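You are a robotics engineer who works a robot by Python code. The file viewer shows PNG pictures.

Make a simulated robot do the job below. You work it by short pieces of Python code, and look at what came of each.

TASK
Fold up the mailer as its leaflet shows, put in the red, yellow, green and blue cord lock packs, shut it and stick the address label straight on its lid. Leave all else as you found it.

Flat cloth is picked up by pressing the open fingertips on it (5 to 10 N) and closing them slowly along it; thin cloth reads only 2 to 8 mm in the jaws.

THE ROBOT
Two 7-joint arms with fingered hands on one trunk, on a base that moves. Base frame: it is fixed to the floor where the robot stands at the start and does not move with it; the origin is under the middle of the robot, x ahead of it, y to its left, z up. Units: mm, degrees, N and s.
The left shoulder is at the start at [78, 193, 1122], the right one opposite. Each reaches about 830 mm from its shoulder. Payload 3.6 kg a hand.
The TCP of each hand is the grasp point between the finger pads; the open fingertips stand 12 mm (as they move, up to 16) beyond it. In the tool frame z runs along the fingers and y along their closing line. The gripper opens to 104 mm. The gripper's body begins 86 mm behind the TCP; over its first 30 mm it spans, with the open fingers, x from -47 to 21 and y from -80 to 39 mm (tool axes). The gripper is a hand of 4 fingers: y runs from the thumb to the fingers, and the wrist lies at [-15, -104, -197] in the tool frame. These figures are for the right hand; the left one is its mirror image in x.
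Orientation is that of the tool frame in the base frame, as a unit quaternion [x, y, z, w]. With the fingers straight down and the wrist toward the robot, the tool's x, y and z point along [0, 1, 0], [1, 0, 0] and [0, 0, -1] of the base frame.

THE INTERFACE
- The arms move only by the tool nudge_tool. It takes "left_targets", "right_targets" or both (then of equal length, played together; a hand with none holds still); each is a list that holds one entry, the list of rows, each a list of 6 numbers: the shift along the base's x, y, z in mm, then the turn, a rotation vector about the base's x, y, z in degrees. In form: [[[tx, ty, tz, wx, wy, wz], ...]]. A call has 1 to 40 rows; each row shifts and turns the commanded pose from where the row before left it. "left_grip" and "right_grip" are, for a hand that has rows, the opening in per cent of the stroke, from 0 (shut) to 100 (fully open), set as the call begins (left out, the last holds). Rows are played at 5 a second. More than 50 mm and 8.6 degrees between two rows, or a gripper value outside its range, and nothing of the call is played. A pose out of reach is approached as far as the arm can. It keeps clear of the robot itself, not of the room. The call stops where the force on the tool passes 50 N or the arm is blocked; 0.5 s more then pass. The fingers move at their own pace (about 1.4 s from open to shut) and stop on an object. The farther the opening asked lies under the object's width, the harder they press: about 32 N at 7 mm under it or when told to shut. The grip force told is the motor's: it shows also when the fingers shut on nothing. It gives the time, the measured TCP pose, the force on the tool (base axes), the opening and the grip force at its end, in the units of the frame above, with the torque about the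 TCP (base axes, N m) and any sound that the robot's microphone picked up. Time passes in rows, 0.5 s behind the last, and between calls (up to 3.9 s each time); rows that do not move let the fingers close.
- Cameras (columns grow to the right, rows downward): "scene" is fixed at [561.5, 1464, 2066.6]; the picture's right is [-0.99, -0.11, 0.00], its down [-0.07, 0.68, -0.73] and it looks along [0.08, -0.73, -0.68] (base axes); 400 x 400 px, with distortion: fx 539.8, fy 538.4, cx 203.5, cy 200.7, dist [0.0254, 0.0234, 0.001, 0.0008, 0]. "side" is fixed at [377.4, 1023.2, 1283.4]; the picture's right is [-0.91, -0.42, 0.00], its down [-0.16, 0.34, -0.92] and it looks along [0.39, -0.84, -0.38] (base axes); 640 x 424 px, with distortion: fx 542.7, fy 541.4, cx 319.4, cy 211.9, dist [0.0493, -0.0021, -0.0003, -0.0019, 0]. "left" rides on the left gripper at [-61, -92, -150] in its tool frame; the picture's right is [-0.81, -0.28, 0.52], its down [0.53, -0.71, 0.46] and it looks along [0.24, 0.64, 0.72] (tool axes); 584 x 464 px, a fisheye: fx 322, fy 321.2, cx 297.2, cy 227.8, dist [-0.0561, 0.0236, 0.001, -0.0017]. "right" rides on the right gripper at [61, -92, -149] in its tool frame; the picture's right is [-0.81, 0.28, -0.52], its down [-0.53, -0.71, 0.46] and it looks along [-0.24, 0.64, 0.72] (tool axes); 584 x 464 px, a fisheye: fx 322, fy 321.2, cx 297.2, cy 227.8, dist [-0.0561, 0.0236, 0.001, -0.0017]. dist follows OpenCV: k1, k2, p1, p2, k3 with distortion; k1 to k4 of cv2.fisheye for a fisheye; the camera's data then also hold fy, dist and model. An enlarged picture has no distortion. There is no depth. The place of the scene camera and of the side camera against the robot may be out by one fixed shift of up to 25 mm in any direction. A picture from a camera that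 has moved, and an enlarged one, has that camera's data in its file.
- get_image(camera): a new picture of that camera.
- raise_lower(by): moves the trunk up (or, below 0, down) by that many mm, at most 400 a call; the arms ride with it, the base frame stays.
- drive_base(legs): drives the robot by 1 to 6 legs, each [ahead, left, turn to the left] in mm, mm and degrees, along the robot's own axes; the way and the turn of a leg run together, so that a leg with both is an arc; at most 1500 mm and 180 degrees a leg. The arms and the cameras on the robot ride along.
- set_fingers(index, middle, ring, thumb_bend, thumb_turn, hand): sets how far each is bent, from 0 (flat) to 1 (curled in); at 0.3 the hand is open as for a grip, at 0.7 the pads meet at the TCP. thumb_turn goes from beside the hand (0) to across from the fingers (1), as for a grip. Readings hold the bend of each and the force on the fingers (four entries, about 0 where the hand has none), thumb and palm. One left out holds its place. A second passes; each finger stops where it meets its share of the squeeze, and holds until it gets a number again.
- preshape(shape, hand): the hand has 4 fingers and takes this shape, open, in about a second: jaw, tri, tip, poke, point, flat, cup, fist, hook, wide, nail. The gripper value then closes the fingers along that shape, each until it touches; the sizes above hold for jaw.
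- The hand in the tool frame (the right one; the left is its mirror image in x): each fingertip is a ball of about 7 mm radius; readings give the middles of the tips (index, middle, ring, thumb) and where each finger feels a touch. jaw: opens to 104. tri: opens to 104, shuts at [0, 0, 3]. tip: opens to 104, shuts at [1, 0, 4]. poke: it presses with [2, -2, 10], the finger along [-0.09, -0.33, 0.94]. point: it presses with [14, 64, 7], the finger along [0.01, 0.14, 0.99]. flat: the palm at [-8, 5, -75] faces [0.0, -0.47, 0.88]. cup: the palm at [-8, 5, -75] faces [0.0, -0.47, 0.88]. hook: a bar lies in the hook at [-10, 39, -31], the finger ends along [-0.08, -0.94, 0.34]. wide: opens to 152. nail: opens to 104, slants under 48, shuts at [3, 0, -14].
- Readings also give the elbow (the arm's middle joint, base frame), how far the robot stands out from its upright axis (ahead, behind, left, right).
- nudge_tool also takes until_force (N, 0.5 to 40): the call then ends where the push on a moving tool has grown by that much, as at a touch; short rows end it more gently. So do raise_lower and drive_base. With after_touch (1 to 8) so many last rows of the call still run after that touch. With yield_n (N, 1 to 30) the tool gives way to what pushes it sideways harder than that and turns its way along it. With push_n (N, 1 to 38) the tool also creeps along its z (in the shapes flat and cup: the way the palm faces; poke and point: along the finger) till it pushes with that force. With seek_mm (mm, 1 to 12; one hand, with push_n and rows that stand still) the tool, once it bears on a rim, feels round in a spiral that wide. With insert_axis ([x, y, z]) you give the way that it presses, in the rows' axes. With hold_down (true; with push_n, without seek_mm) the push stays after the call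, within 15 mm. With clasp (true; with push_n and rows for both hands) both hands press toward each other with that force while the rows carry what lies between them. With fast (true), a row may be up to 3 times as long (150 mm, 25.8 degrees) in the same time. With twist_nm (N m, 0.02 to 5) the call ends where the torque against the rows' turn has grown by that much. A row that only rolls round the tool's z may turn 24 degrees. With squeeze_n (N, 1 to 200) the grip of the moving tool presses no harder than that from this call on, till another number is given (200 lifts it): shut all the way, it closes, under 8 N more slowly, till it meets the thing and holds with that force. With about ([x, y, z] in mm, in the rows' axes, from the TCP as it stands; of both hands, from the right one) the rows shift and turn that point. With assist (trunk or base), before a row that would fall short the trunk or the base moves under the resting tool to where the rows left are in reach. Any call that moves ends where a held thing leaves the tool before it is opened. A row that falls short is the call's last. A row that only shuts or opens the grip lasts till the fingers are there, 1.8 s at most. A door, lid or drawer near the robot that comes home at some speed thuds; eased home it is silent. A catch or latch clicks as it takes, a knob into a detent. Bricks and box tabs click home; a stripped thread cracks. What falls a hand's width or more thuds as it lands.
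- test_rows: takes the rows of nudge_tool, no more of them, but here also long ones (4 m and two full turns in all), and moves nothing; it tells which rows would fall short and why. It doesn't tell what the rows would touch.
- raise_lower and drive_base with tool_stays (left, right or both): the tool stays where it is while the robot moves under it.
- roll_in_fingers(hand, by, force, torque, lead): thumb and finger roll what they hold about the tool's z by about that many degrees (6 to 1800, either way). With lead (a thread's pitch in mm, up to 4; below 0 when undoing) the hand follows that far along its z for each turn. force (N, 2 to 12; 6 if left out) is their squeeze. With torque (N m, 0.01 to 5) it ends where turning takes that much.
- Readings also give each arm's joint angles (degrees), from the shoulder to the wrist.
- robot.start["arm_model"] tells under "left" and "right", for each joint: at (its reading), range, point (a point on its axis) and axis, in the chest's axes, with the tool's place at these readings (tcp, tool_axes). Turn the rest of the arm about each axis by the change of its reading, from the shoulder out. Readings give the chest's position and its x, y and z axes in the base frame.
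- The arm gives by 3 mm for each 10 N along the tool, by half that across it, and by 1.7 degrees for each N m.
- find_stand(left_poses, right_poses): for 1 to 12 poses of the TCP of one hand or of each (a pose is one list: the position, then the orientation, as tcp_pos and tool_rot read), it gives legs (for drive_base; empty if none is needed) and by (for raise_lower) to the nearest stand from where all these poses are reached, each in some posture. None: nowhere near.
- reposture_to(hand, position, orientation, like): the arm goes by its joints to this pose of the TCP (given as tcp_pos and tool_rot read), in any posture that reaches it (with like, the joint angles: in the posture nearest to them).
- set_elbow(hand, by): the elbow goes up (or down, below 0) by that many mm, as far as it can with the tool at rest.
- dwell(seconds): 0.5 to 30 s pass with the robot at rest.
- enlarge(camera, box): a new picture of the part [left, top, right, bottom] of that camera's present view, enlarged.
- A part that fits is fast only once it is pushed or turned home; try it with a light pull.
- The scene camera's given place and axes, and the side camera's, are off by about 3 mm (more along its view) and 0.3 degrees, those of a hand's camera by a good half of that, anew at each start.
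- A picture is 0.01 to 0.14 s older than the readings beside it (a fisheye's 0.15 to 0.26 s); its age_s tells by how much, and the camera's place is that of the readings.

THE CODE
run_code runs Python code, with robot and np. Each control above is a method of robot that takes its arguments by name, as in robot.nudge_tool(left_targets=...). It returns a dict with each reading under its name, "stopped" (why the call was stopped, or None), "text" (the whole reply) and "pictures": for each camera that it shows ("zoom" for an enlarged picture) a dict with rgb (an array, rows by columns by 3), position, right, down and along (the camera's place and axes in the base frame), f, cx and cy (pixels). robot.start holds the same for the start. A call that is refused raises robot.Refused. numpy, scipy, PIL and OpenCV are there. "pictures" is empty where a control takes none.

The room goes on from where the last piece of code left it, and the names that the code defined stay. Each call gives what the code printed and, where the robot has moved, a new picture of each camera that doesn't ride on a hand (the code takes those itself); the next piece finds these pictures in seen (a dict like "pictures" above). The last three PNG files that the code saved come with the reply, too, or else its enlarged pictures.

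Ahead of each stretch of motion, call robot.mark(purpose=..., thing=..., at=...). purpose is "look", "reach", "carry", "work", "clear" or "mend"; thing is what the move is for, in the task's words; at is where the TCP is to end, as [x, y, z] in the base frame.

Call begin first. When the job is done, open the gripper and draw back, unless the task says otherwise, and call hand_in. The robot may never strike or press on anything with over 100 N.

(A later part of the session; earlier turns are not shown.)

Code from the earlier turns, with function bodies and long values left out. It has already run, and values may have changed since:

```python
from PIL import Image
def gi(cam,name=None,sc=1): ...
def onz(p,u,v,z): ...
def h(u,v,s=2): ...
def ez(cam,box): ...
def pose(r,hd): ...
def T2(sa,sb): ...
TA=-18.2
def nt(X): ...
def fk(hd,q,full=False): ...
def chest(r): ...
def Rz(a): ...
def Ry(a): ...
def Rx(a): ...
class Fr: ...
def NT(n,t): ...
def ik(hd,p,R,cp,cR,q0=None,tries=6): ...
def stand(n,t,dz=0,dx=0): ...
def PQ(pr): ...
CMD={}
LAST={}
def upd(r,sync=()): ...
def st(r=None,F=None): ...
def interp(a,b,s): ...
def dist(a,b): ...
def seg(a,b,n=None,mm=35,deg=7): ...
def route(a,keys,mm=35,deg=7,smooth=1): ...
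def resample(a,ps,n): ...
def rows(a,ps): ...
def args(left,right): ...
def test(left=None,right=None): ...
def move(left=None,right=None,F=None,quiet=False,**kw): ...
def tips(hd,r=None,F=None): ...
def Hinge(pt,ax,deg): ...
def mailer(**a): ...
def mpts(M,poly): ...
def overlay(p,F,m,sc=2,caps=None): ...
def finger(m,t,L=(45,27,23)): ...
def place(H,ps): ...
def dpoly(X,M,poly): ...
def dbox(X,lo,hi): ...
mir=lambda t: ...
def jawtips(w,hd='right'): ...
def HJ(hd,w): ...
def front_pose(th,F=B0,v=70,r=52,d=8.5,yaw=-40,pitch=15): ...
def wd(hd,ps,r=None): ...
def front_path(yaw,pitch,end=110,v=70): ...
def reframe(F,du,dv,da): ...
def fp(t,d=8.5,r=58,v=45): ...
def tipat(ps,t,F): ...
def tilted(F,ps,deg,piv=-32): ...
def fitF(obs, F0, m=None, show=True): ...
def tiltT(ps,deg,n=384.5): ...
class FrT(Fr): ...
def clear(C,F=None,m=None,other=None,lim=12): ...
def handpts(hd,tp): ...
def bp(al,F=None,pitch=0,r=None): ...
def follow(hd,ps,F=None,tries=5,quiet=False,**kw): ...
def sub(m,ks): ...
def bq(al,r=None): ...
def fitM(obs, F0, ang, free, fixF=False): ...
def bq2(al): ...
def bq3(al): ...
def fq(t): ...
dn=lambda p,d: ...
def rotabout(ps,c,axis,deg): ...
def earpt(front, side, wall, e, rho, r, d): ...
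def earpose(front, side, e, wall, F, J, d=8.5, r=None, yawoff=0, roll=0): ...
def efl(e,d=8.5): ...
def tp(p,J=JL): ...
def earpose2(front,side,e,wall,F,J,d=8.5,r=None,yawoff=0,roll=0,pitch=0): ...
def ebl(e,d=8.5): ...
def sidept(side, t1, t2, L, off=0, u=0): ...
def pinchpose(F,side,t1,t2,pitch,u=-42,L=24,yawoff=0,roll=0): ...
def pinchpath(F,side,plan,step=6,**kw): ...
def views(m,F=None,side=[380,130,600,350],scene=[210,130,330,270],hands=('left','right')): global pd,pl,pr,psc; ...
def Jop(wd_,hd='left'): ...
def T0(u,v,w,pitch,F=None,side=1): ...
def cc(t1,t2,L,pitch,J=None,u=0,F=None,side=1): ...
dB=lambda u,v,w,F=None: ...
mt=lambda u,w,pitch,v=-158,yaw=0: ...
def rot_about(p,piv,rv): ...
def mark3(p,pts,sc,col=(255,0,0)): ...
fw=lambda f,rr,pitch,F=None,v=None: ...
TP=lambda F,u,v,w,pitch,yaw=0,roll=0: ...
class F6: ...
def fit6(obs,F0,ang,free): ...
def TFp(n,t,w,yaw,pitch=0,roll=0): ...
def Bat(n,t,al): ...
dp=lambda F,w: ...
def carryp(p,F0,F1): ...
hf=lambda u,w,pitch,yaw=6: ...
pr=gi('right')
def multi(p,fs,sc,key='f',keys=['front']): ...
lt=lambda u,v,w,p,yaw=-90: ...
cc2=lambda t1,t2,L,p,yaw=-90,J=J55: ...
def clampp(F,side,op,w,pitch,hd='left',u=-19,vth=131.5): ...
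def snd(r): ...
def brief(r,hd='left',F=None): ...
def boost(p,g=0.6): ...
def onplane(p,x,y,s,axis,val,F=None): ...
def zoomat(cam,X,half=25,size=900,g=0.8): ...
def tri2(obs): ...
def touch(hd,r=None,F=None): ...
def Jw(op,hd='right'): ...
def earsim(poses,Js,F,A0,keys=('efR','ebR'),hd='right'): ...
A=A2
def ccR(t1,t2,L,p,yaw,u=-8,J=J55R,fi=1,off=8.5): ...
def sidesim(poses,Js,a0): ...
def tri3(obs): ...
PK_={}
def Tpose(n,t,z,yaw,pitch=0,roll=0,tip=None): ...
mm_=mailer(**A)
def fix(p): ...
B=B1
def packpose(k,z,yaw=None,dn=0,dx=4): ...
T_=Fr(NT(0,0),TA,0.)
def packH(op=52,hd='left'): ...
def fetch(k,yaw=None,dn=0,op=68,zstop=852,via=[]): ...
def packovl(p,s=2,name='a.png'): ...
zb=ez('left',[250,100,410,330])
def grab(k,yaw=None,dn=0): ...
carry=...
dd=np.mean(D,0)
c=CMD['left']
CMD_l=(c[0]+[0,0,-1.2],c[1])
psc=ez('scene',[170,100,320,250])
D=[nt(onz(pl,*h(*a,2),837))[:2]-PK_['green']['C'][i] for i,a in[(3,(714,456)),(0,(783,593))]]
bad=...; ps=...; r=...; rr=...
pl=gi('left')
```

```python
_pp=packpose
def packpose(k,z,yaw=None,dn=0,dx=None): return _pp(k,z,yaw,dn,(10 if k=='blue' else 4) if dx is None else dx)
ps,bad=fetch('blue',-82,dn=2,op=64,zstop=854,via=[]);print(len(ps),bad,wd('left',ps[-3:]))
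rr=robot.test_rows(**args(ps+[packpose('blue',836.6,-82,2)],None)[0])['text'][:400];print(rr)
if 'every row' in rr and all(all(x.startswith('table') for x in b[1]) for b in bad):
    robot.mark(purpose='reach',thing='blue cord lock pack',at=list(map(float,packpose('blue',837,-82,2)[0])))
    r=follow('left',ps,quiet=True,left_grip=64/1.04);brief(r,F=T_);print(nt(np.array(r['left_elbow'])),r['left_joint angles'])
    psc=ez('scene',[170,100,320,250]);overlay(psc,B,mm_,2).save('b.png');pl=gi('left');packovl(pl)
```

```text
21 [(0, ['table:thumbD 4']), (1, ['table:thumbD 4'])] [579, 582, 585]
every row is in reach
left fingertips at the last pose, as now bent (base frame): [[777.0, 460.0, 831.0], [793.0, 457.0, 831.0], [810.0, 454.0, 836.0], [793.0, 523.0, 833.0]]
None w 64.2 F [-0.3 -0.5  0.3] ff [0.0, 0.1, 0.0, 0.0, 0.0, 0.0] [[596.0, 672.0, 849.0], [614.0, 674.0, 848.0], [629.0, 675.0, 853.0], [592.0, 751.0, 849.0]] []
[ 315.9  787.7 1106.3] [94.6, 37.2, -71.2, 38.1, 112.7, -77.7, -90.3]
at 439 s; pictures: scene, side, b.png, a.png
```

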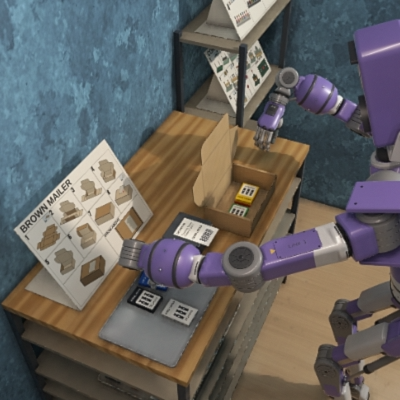

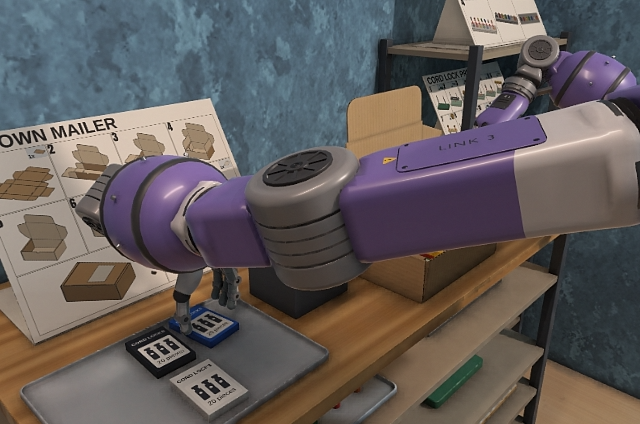

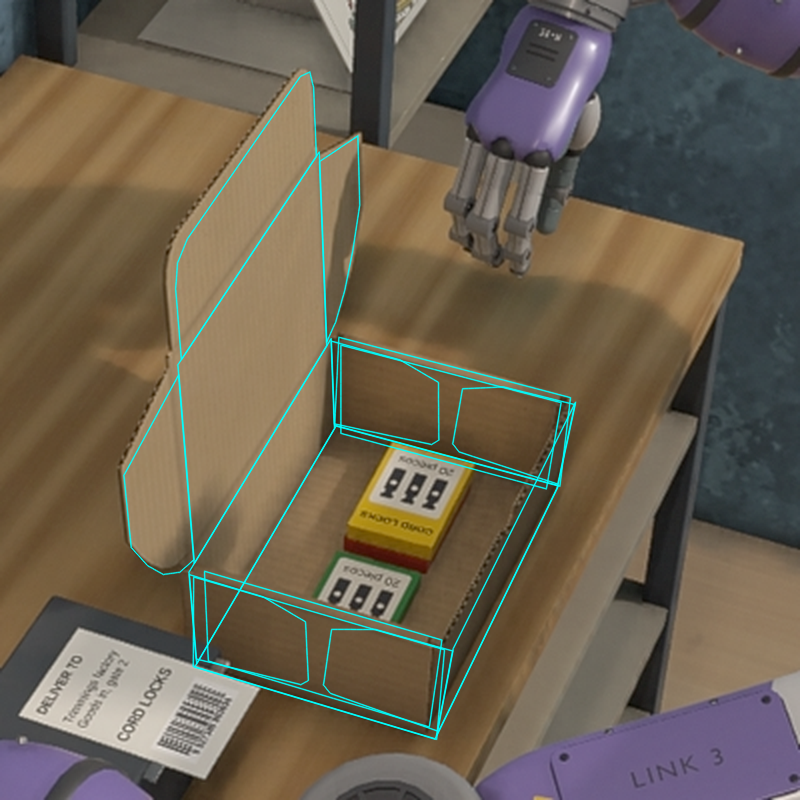

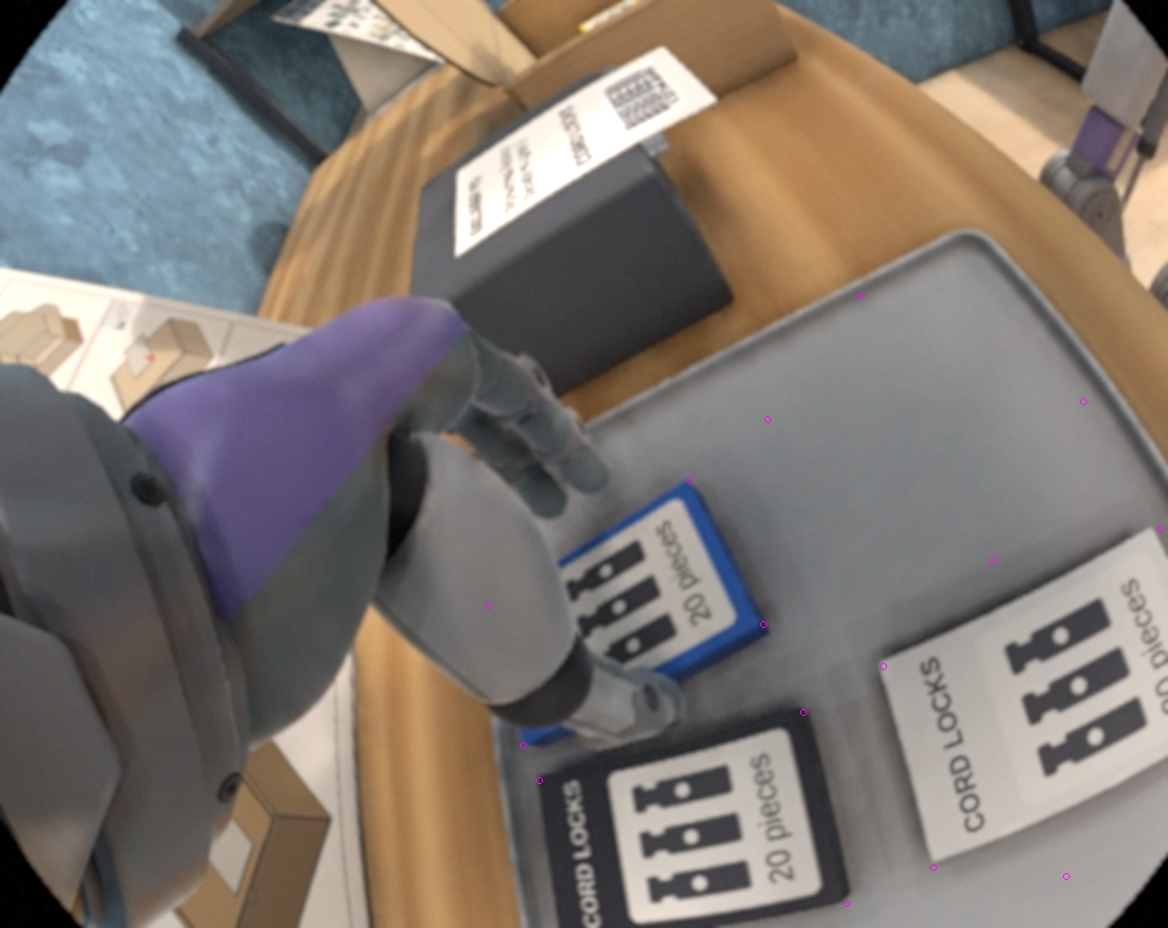

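```python
zlab3=ez('left',[200,0,400,200])
PK_['blue']['c']=PK_['blue']['c']+[0,-0.7]
r,ok=grab('blue',-82,2)
if ok:
    robot.mark(purpose='carry',thing='blue cord lock pack',at=list(map(float,B.P(2,38,25))))
    ps,bad=carry(42,25,[Tpose(585,712,905,-74),Tpose(520,670,950,-52),Tpose(475,590,955,-34)],y0=-60,u=3.5)
    rr=robot.test_rows(**args(ps,None)[0])['text'][:200];print(len(ps),bad,rr)
    if 'every row' in rr and not bad:
        r=move(left=ps,F=B,quiet=True);brief(r)
pl=gi('left');overlay(pl,B,mm_,2).save('a.png')
```

```text
down [0.0, -0.8, 1.4] [0.0, 1.5, 0.1, 0.0, 0.0, 0.0] [596.1 710.1 837.6]
None w 50.0 F [ 0.9 -0.4  1.4] ff [8.1, 4.0, 1.4, 0.0, 11.4, 0.0] [[594.0, 678.0, 834.0], [611.0, 680.0, 833.0], [628.0, 683.0, 837.0], [591.0, 744.0, 834.0]] []
[[592.7, 680.6, 831.7], [610.3, 685.6, 833.8], [627.0, 688.4, 837.3], [592.0, 739.0, 834.5]]
21 [] every row is in reach
left fingertips at the last pose, as now bent (base frame): [[609.0, 169.0, 844.0], [614.0, 185.0, 844.0], [618.0, 201.0, 848.0], [547.0, 193.0, 845.0]]
None w 48.9 F [-0.7  0.4  0.5] ff [6.6, 3.4, 1.9, 0.0, 11.8, 0.0] [[33.0, 32.0, 20.0], [33.0, 48.0, 19.0], [33.0, 64.0, 24.0], [-33.0, 38.0, 21.0]] []
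at 446 s; pictures: scene, side, a.png
```

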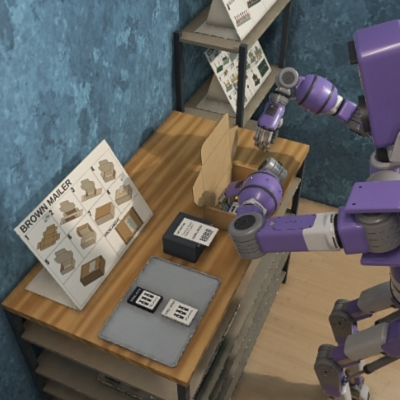

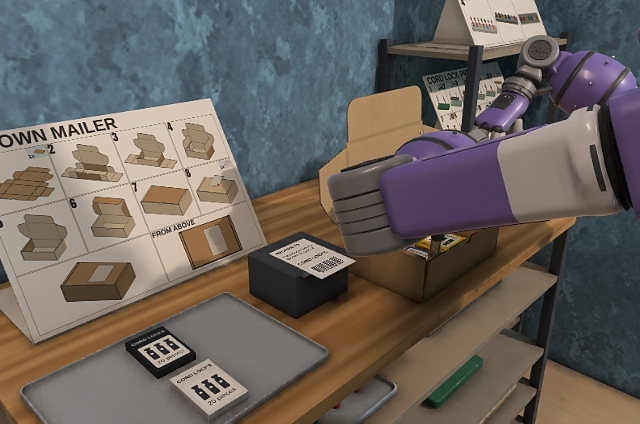

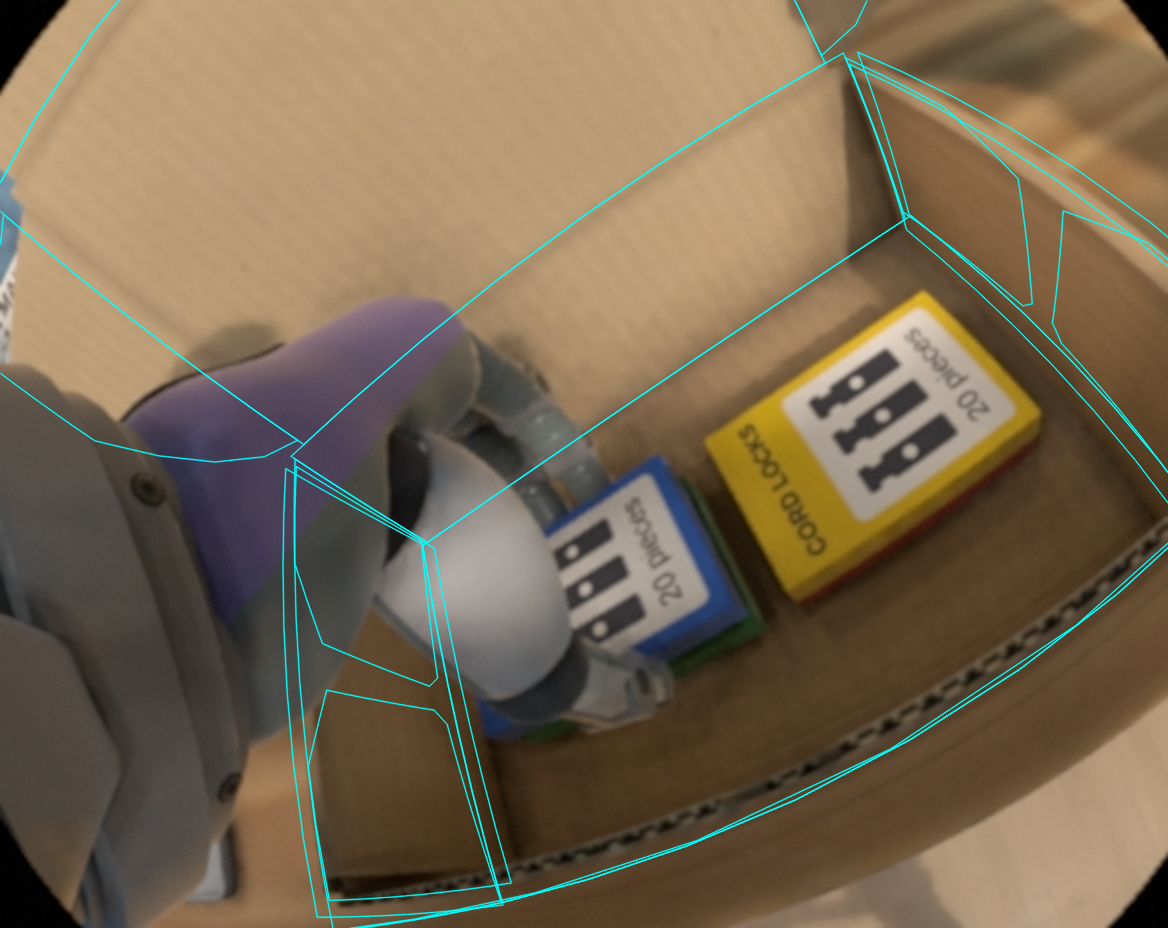

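```python
def lidC(A_):
    b=np.radians(A_['b']);l=np.radians(A_['b']+A_.get('lid',0))
    H=np.array([77+75*np.cos(b),-1.5+75*np.sin(b)]);return H,H+149*np.array([np.cos(l),np.sin(l)]),np.degrees(l)
def tuckpt(e,r_,off=0,A_=None,v=0):
    H,C,l=lidC(A_ or A);a=np.radians(l+e);p=C+r_*np.array([np.cos(a),np.sin(a)])+off*np.array([np.sin(a),-np.cos(a)])
    return np.array([p[0],v,p[1]])
VT=42
tkp=lambda e,p,dw=0,r_=38:B.pose(tuckpt(e,r_,0,v=VT)+[0,0,dw],0,p,0,tip=[0,0,3.5])
J0R=Jop(0,'right');J0L=Jop(0,'left')
fold=[tkp(*x) for x in[(0,17),(2,24,-1),(6,31,-2),(12,38,-3),(20,45,-3),(29,52,-3),(39,58,-3),(50,63,-3),(61,67,-3),(72,71,-3),(83,74,-3),(94,77,-3),(105,80,-3)]]
for yaw in(45,60,75):
    an=B.pose([0,-55,32],yaw,0,0,tip=[0,0,3.5]);HRa=place(handpts('right',J0R),an)
    print(yaw,clear(HRa,B,mm_,lim=8),[ (e,clear(HRa,B,{'tuck':mailer(**dict(A,tuck=e))['tuck']},lim=15)) for e in(90,130)],[clear(place(handpts('left',J0L),p),None,None,HRa) for p in fold[-4:]])
print([clear(place(handpts('left',J0L),p),B,{k:m for k,m in mm_.items() if k!='tuck'},lim=12) for p in fold])
pd=ez('side',[300,70,540,310]);overlay(pd,B,mm_,1.5).save('b.png')
```

```text
45 [] [(90, []), (130, [])] [['OTHER:cam 18'], ['OTHER:cam 19'], ['OTHER:cam 24'], ['OTHER:cam 32']]
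60 [] [(90, []), (130, [])] [[], [], [], []]
75 [] [(90, ['tuck:flange 15']), (130, ['tuck:flange 5'])] [[], [], [], []]
[[], [], [], [], [], [], [], [], [], [], [], [], []]
at 446 s; pictures: b.png
```

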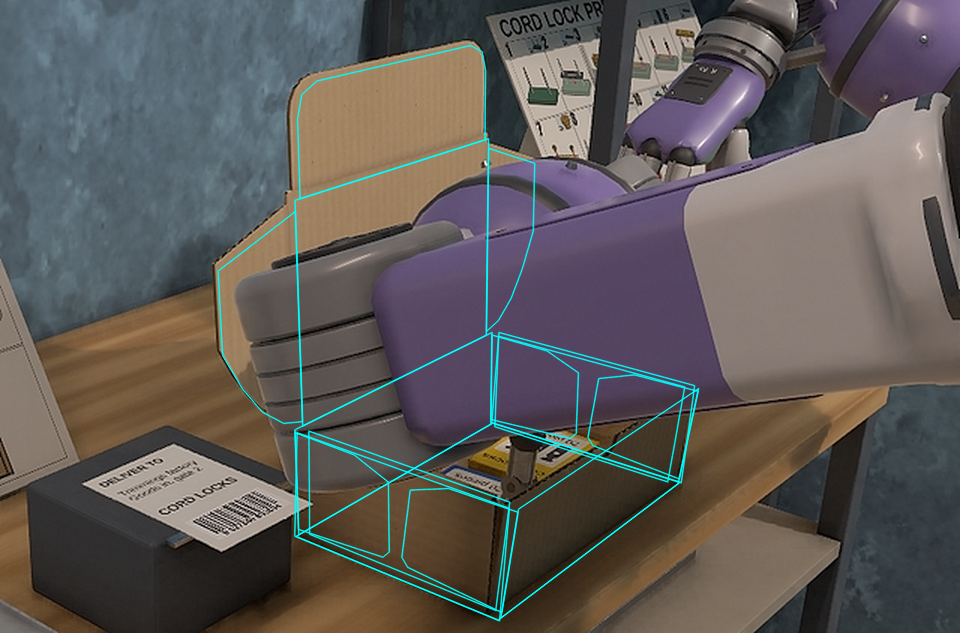

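```python
c=CMD['left']
top=B.pose(tuckpt(0,88,0,v=VT),0,12,0,tip=[0,0,3.5])
Ls=[c,c]+route(c,[(c[0]+dB(0,0,30),c[1],22),B.pose([-5,40,130],0,3,0),B.pose([12,42,255],0,8,0),B.pose([45,42,320],0,11,0),(top[0]+dB(-8,0,10),top[1]),top+(15,)],mm=44)
an0=B.pose([0,-55,48],62,0,0,tip=[0,0,3.5])
cr=CMD['right'];Rs=route(cr,[B.pose([-15,-110,125],70,2,0),B.pose([-2,-58,95],62,0,0),an0+(16,)],mm=25)
Rs=[cr]*(len(Ls)-len(Rs))+Rs
for a,b in zip(Ls,Rs):
    x=clear(place(handpts('left',Jop(68,'left')),a),B,{k:m for k,m in mm_.items() if k!='base'},place(handpts('right',Jop(20,'right')),b),lim=8)+clear(place(handpts('right',J0R),b),B,mm_,lim=8)
    if x:print(B.inv(a[0]).round(0),x)
down=seg(top,tkp(0,12),3)
rr=robot.test_rows(**args(Ls+down+fold,Rs+[an0]*(len(down)+len(fold)))[0])['text'][:400];print(len(Ls),rr)
```

```text
14 every row is in reach
left fingertips at the last pose, as now bent (base frame): [[635.0, 165.0, 1065.0], [640.0, 182.0, 1066.0], [641.0, 197.0, 1066.0], [625.0, 174.0, 1001.0]]
right fingertips at the last pose, as now bent (base frame): [[565.0, 119.0, 872.0], [577.0, 107.0, 872.0], [589.0, 96.0, 876.0], [535.0, 80.0, 874.0]]
at 446 s; pictures: scene, side
```

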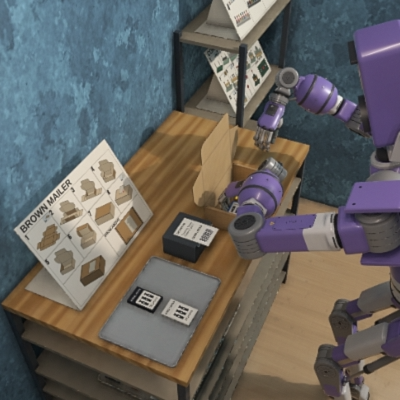

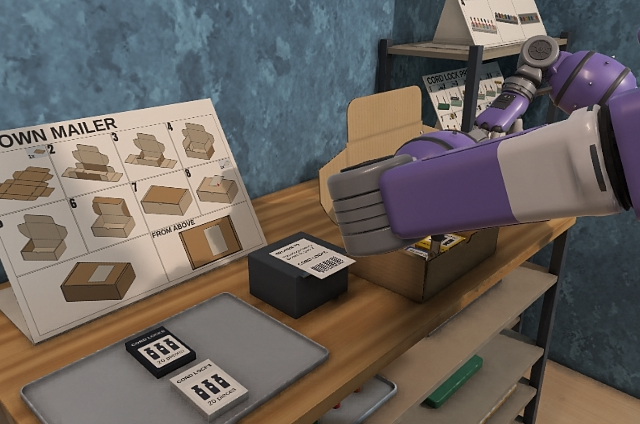

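```python
robot.mark(purpose='reach',thing='mailer tuck flap',at=list(map(float,tkp(0,12)[0])))
r=move(left=Ls,right=Rs,left_grip=66/1.04,right_grip=0,squeeze_n=200,F=B,quiet=True);brief(r);brief(r,'right')
views(mm_,B,scene=[170,80,320,230],side=[300,50,540,290])
```

```text
None w 65.2 F [-0.2  0.7 -0.1] ff [0.0, 0.0, 0.0, 0.0, 0.0, 0.1] [[137.0, 37.0, 314.0], [137.0, 55.0, 315.0], [137.0, 70.0, 319.0], [57.0, 44.0, 300.0]] []
None w 0.2 F [-0.2  0.1 -0.1] ff [0.0, 0.1, 0.0, 0.0, 0.0, 0.0] [[-6.0, -47.0, 51.0], [13.0, -55.0, 49.0], [28.0, -63.0, 53.0], [3.0, -50.0, 54.0]] []
at 452 s; pictures: scene, side, a.png, b.png, c.png
```

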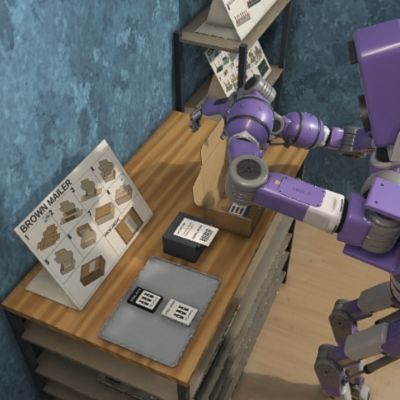

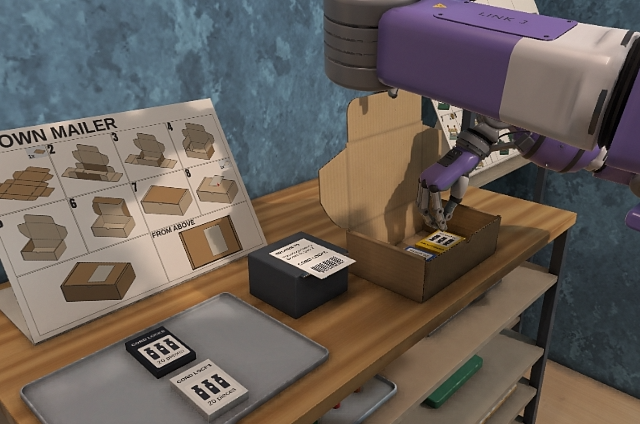

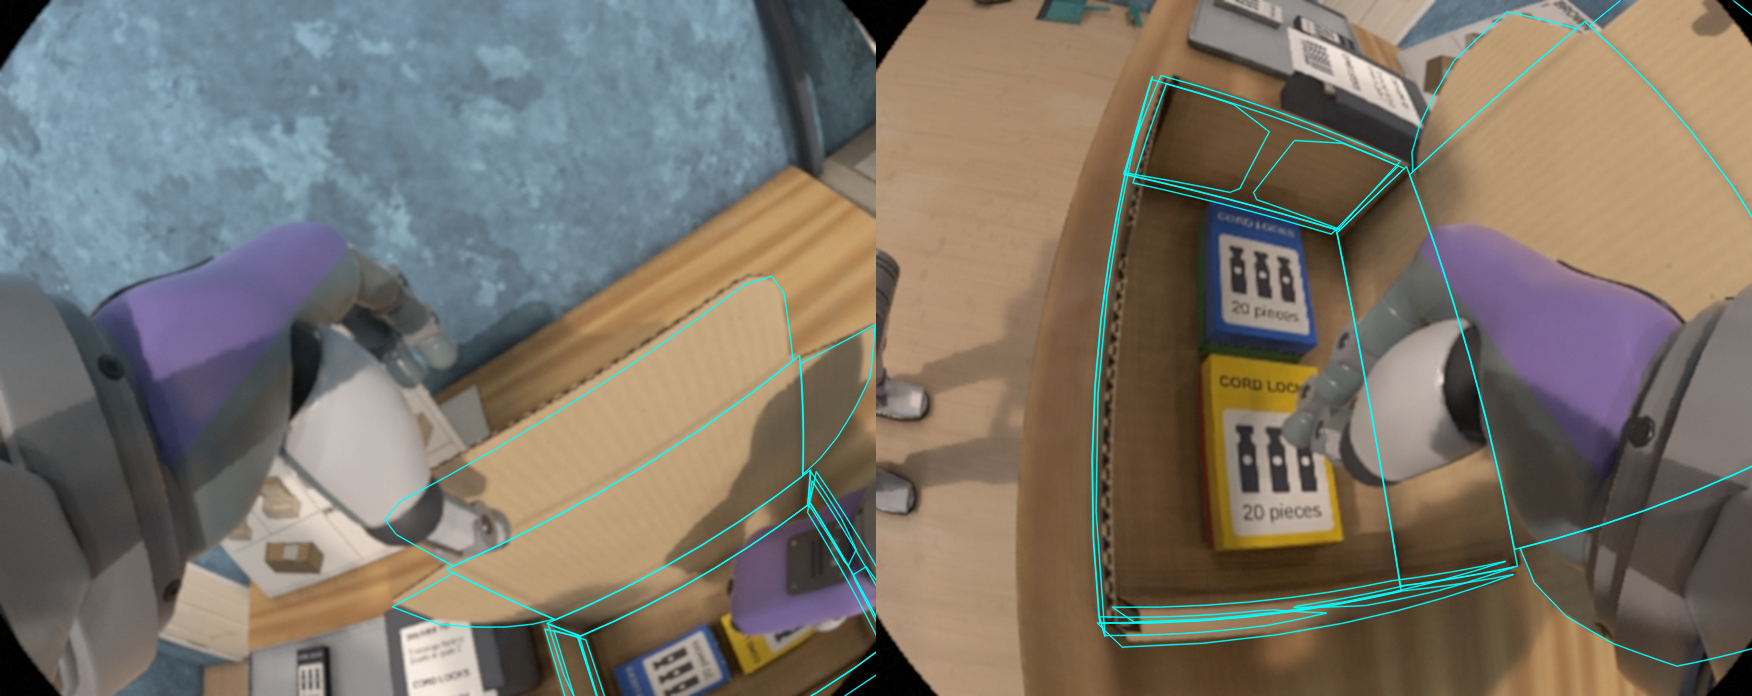

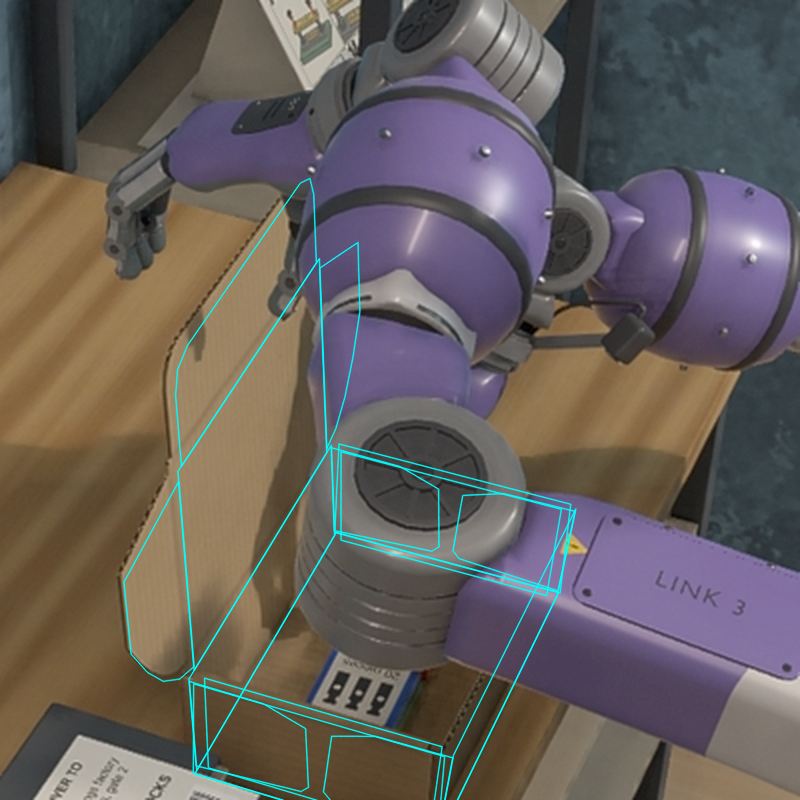

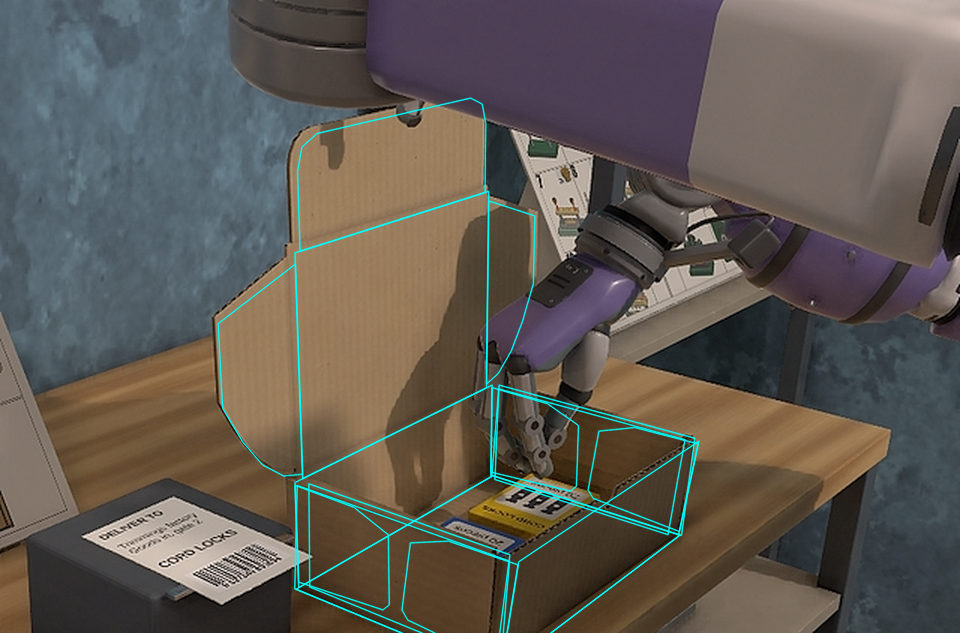

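```python
import inspect
print(A, VT)
print([ (np.round(B.inv(p[0]),1)) for p in fold])
```

```text
{'f': 86, 'b': 86, 'dL': -5.8, 'ebL': 90, 'efL': 90, 'ebR': 90, 'sL': 90, 'iL': 180, 'sR': 90, 'efR': 90, 'iR': 180} 42
[array([ 94.3,  42. , 263.2]), array([ 92.5,  42. , 262.1]), array([ 89.5,  42. , 260.9]), array([ 85.2,  42. , 259.3]), array([ 79.7,  42. , 258. ]), array([ 73.8,  42. , 255.5]), array([ 67.9,  42. , 251.9]), array([ 62.2,  42. , 246.9]), array([ 57.5,  42. , 241. ]), array([ 54.1,  42. , 234.3]), array([ 52. ,  42. , 227.2]), array([ 51.2,  42. , 219.7]), array([ 51.9,  42. , 212.3])]
at 452 s; pictures: none, as the robot has not moved
```

```python
views(mm_,B,scene=[170,80,320,230],side=[300,50,540,290])
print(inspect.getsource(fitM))
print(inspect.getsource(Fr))
r=LAST['r'];brief(r,'left');brief(r,'right')
print(B.inv(CMD['left'][0]),B.inv(CMD['right'][0]))
```

```text
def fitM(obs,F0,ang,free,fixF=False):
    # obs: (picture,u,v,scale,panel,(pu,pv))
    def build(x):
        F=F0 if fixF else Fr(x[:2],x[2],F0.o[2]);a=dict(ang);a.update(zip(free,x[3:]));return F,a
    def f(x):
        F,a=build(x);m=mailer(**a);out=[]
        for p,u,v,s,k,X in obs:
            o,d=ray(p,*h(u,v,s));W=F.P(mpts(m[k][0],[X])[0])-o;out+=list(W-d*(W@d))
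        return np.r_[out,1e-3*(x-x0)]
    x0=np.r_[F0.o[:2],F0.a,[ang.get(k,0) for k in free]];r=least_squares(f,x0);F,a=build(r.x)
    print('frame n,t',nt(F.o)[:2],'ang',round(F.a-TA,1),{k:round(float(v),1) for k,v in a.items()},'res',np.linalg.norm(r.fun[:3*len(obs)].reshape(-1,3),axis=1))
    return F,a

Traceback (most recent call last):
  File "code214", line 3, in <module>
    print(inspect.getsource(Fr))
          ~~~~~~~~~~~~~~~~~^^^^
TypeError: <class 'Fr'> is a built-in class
at 452 s; pictures: a.png, b.png, c.png
```

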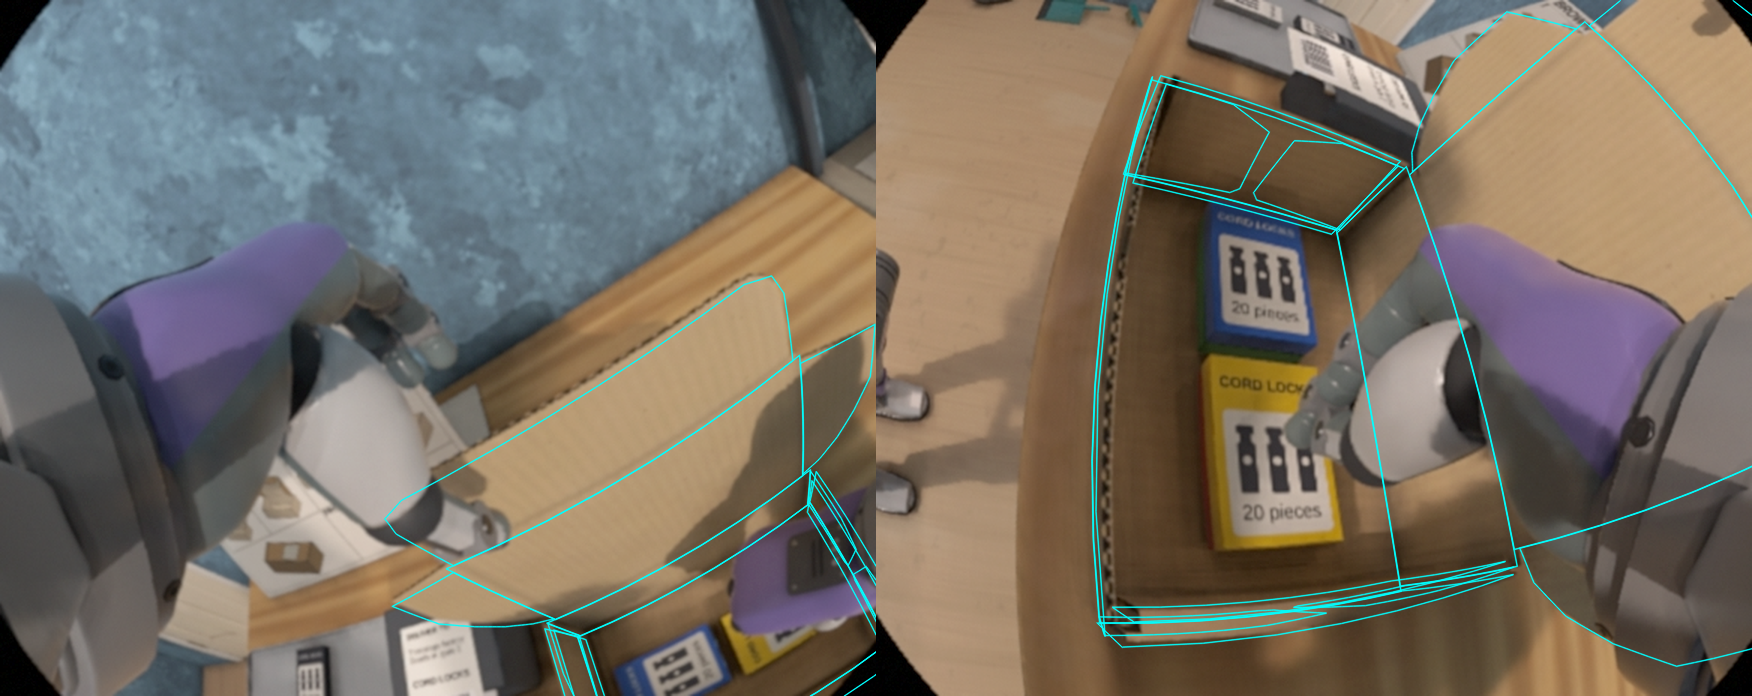

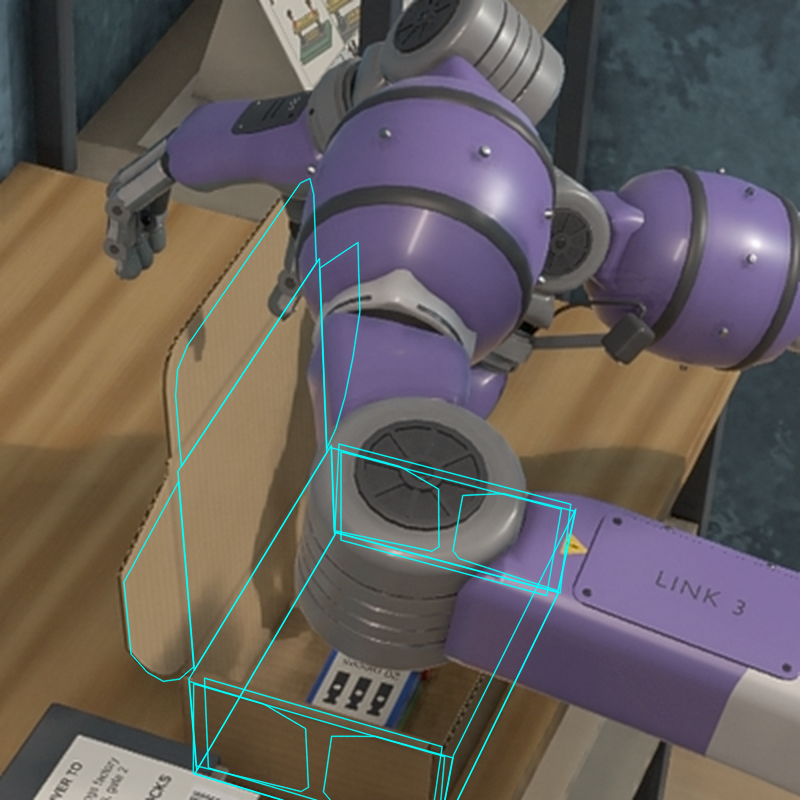

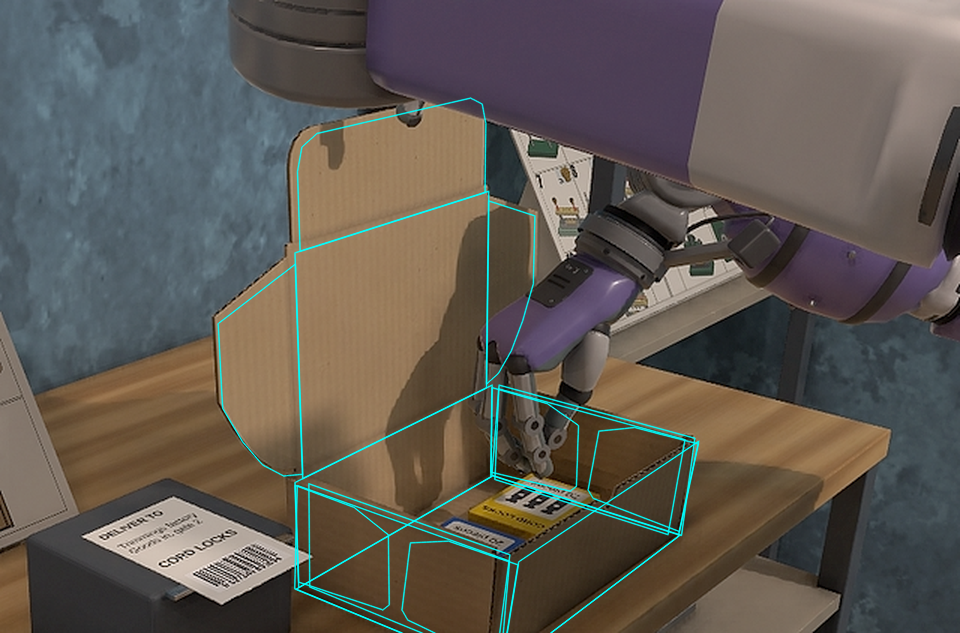

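```python
def up(p,s,name,box=None):
    im=Image.fromarray(p['rgb'].astype(np.uint8))
    if box: im=im.crop(box)
    im.resize((int(im.width*s),int(im.height*s)),Image.BICUBIC).save(name)
up(pd,2,'a.png');up(pl,2,'b.png');up(pr,2,'c.png')
print(pd['rgb'].shape)
r=LAST['r'];brief(r,'left');brief(r,'right')
print(B.inv(CMD['left'][0]),B.inv(CMD['right'][0]))
for p in fold:
    Rl=B.R.inv()*p[1];z=Rl.apply([0,0,1]);X=B.inv(p[0]+p[1].apply([0,0,3.5]));H,C,l=lidC(A)
    print(np.round(np.degrees(np.arctan2(z[0],-z[2])),1),np.round(np.degrees(np.arctan2(X[2]-C[1],X[0]-C[0]))-l,1),np.round(np.hypot(X[2]-C[1],X[0]-C[0]),1))
```

```text
(422, 640, 3)
None w 65.2 F [-0.2  0.7 -0.1] ff [0.0, 0.0, 0.0, 0.0, 0.0, 0.1] [[137.0, 37.0, 314.0], [137.0, 55.0, 315.0], [137.0, 70.0, 319.0], [57.0, 44.0, 300.0]] []
None w 0.2 F [-0.2  0.1 -0.1] ff [0.0, 0.1, 0.0, 0.0, 0.0, 0.0] [[-6.0, -47.0, 51.0], [13.0, -55.0, 49.0], [28.0, -63.0, 53.0], [3.0, -50.0, 54.0]] []
[ 98.   42.  313.2] [  0.  -55.   51.5]
17.0 -0.0 38.0
24.0 1.9 37.0
31.0 6.1 36.0
38.0 12.7 35.0
45.0 21.3 35.1
52.0 31.1 35.3
58.0 41.8 35.6
63.0 53.4 36.0
67.0 65.0 36.5
71.0 76.3 37.0
74.0 87.5 37.5
77.0 -261.5 38.1
80.0 -250.6 38.7
at 452 s; pictures: a.png, b.png, c.png
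```

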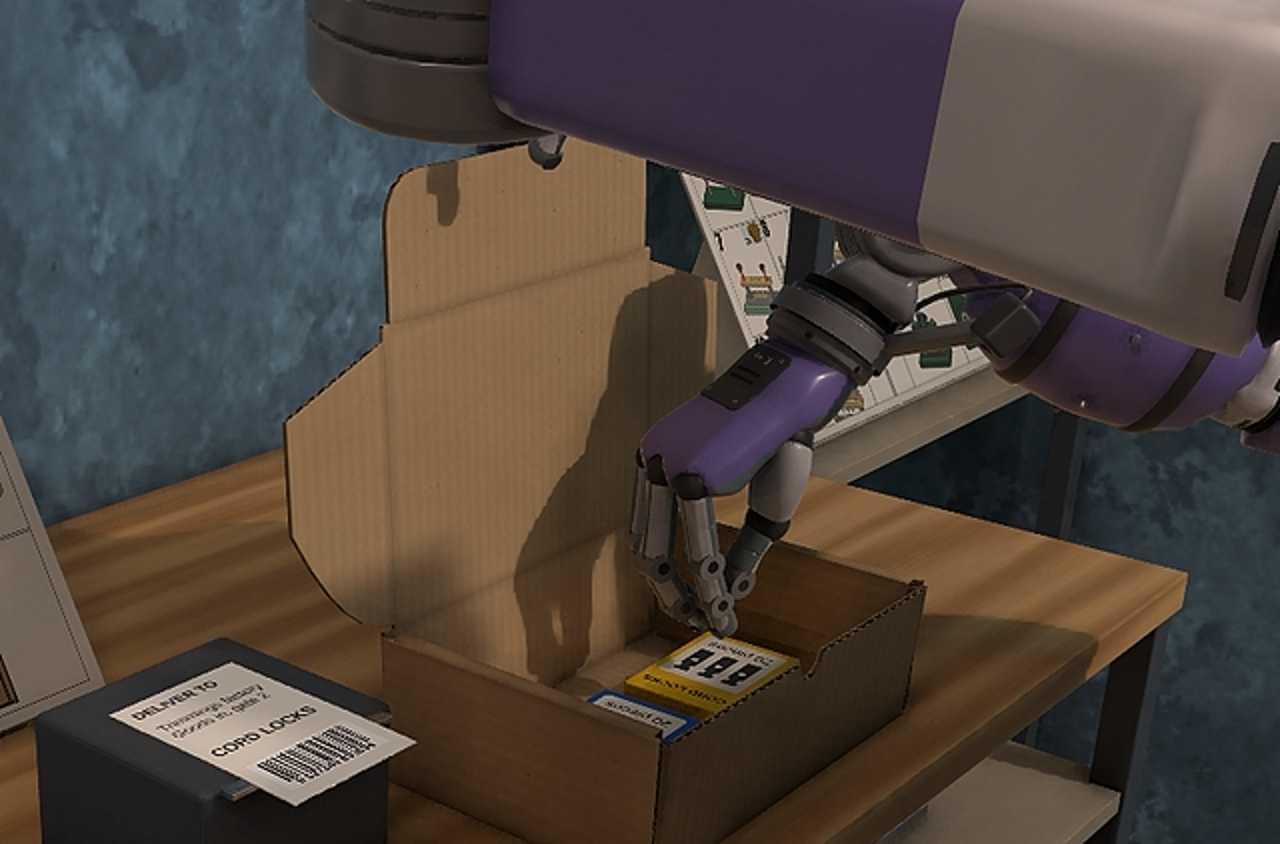

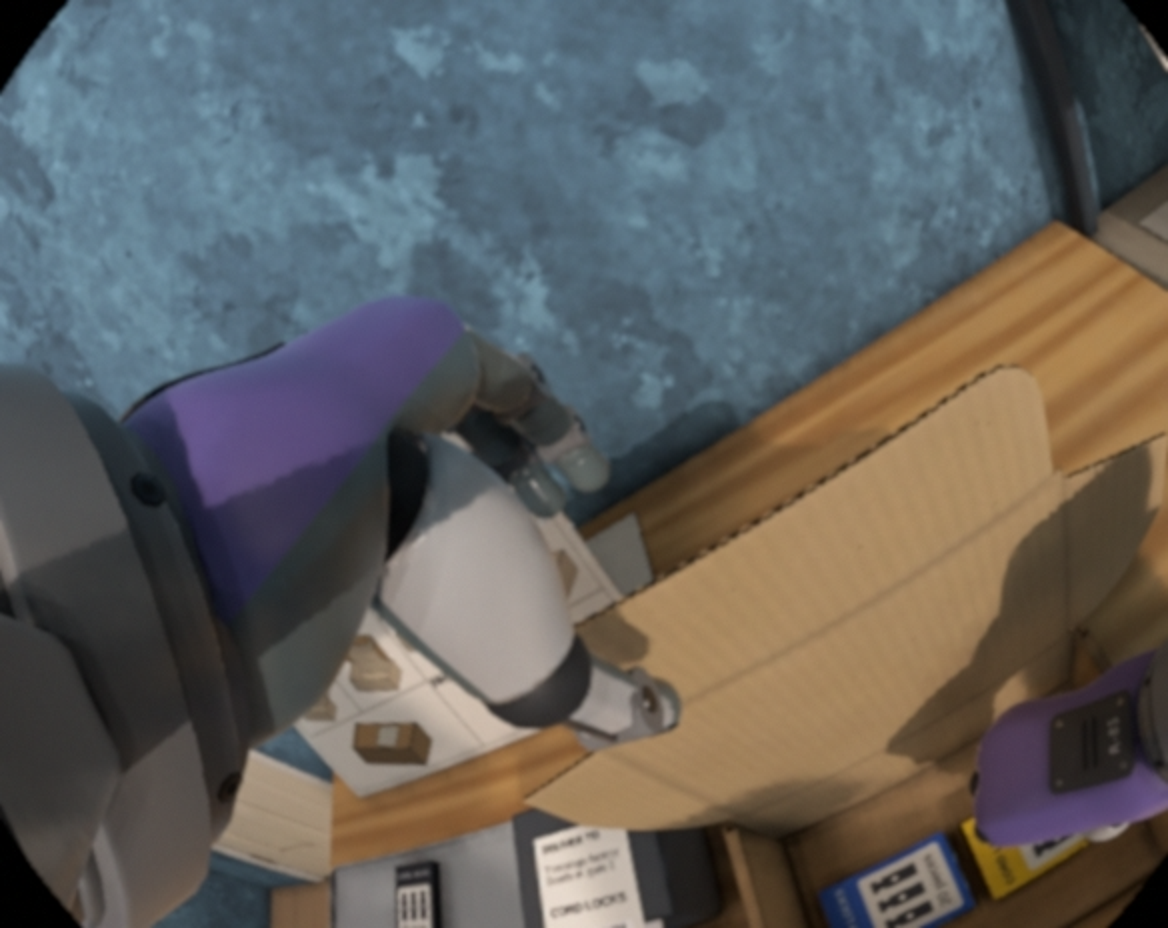

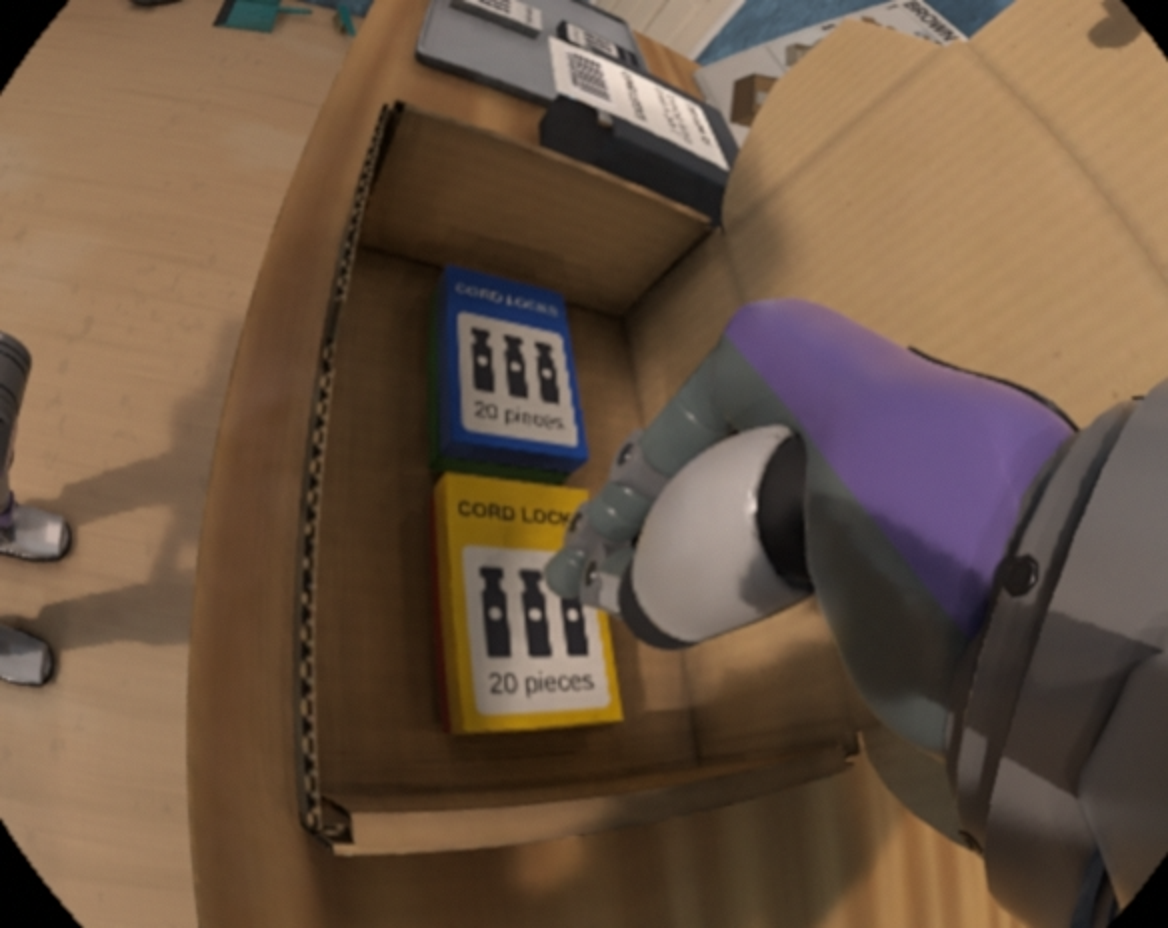

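```python
obs=[(pd,382,326,2,'lid',(301,111)),(pd,650,247,2,'lid',(301,-111)),(pd,286,422,2,'dL',(271,177)),(pd,719,280,2,'dR',(271,-177)),
(pl,1063,472,2,'lid',(301,-111)),(pl,527,801,2,'dL',(271,177)),(pr,965,42,2,'lid',(301,111)),(pr,388,103,2,'front',(-152,119)),(pr,305,826,2,'front',(-152,-119)),(pd,662,742,2,'front',(-152,119)),(pd,922,584,2,'front',(-152,-119))]
F1,A1=fitM(obs,B,A,['b','dL','f'])
for nm,(a,b_) in {'R top':((pd,650,247,2),(pl,1063,472,2)),'L top':((pd,382,326,2),(pr,965,42,2)),'Lflap':((pd,286,422,2),(pl,527,801,2)),'FL':((pd,662,742,2),(pr,388,103,2)),'FR':((pd,922,584,2),(pr,305,826,2))}.items():
    print(nm,tri2(a,b_) if False else None)
```

```text
frame n,t [502.5 318.7] ang -0.7 {'f': 83.1, 'b': 87.1, 'dL': 1.9, 'ebL': 90.0, 'efL': 90.0, 'ebR': 90.0, 'sL': 90.0, 'iL': 180.0, 'sR': 90.0, 'efR': 90.0, 'iR': 180.0} res [2.5 3.2 2.  3.9 3.1 1.6 2.5 2.6 1.4 1.8 3.2]
R top None
L top None
Lflap None
FL None
FR None
at 452 s; pictures: none, as the robot has not moved
```

```python
for nm,o_ in {'R top':((pd,650,247,2),(pl,1063,472,2)),'L top':((pd,382,326,2),(pr,965,42,2)),'Lflap':((pd,286,422,2),(pl,527,801,2)),'FL':((pd,662,742,2),(pr,388,103,2)),'FR':((pd,922,584,2),(pr,305,826,2)),'BL':((pd,392,628,2),(pl,735,828,2),(pr,722,222,2)),'BR':((pl,1083,630,2),(pr,860,733,2))}.items():
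    print(nm,tri2(o_).round(1))
for k,X in (('lid',(301,-111)),('lid',(301,111)),('dL',(271,177)),('front',(-152,119)),('front',(-152,-119)),('back',(152,119)),('back',(152,-119))):
    print(k,X,mpts(mm_[k][0],[X])[0].round(1))
print(nt(B.o),B.a-TA)
m1=mailer(**A1)
im=Image.new('RGB',(1752,696));im.paste(overlay(pl,F1,m1,1.5),(0,0));im.paste(overlay(pr,F1,m1,1.5),(876,0));im.save('a.png')
overlay(pd,F1,m1,2).save('c.png')
```

```text
R top [  91.7 -108.4  226.5]
L top [102.2 107.2 224.6]
Lflap [101.1 173.4 193. ]
FL [-72.5 123.6  73.6]
FR [ -80.7 -113.7   76.5]
BL [ 83.8 114.2  78.8]
BR [  75.7 -114.    82.8]
lid (301, -111) [  92.6 -111.   222. ]
lid (301, 111) [ 92.6 111.  222. ]
dL (271, 177) [ 97.2 176.7 191.6]
front (-152, 119) [-82.2 119.   73.3]
front (-152, -119) [ -82.2 -119.    73.3]
back (152, 119) [ 82.2 119.   73.3]
back (152, -119) [  82.2 -119.    73.3]
[492.6 318.  823.8] 1.4384141265660837
at 452 s; pictures: a.png, c.png
```

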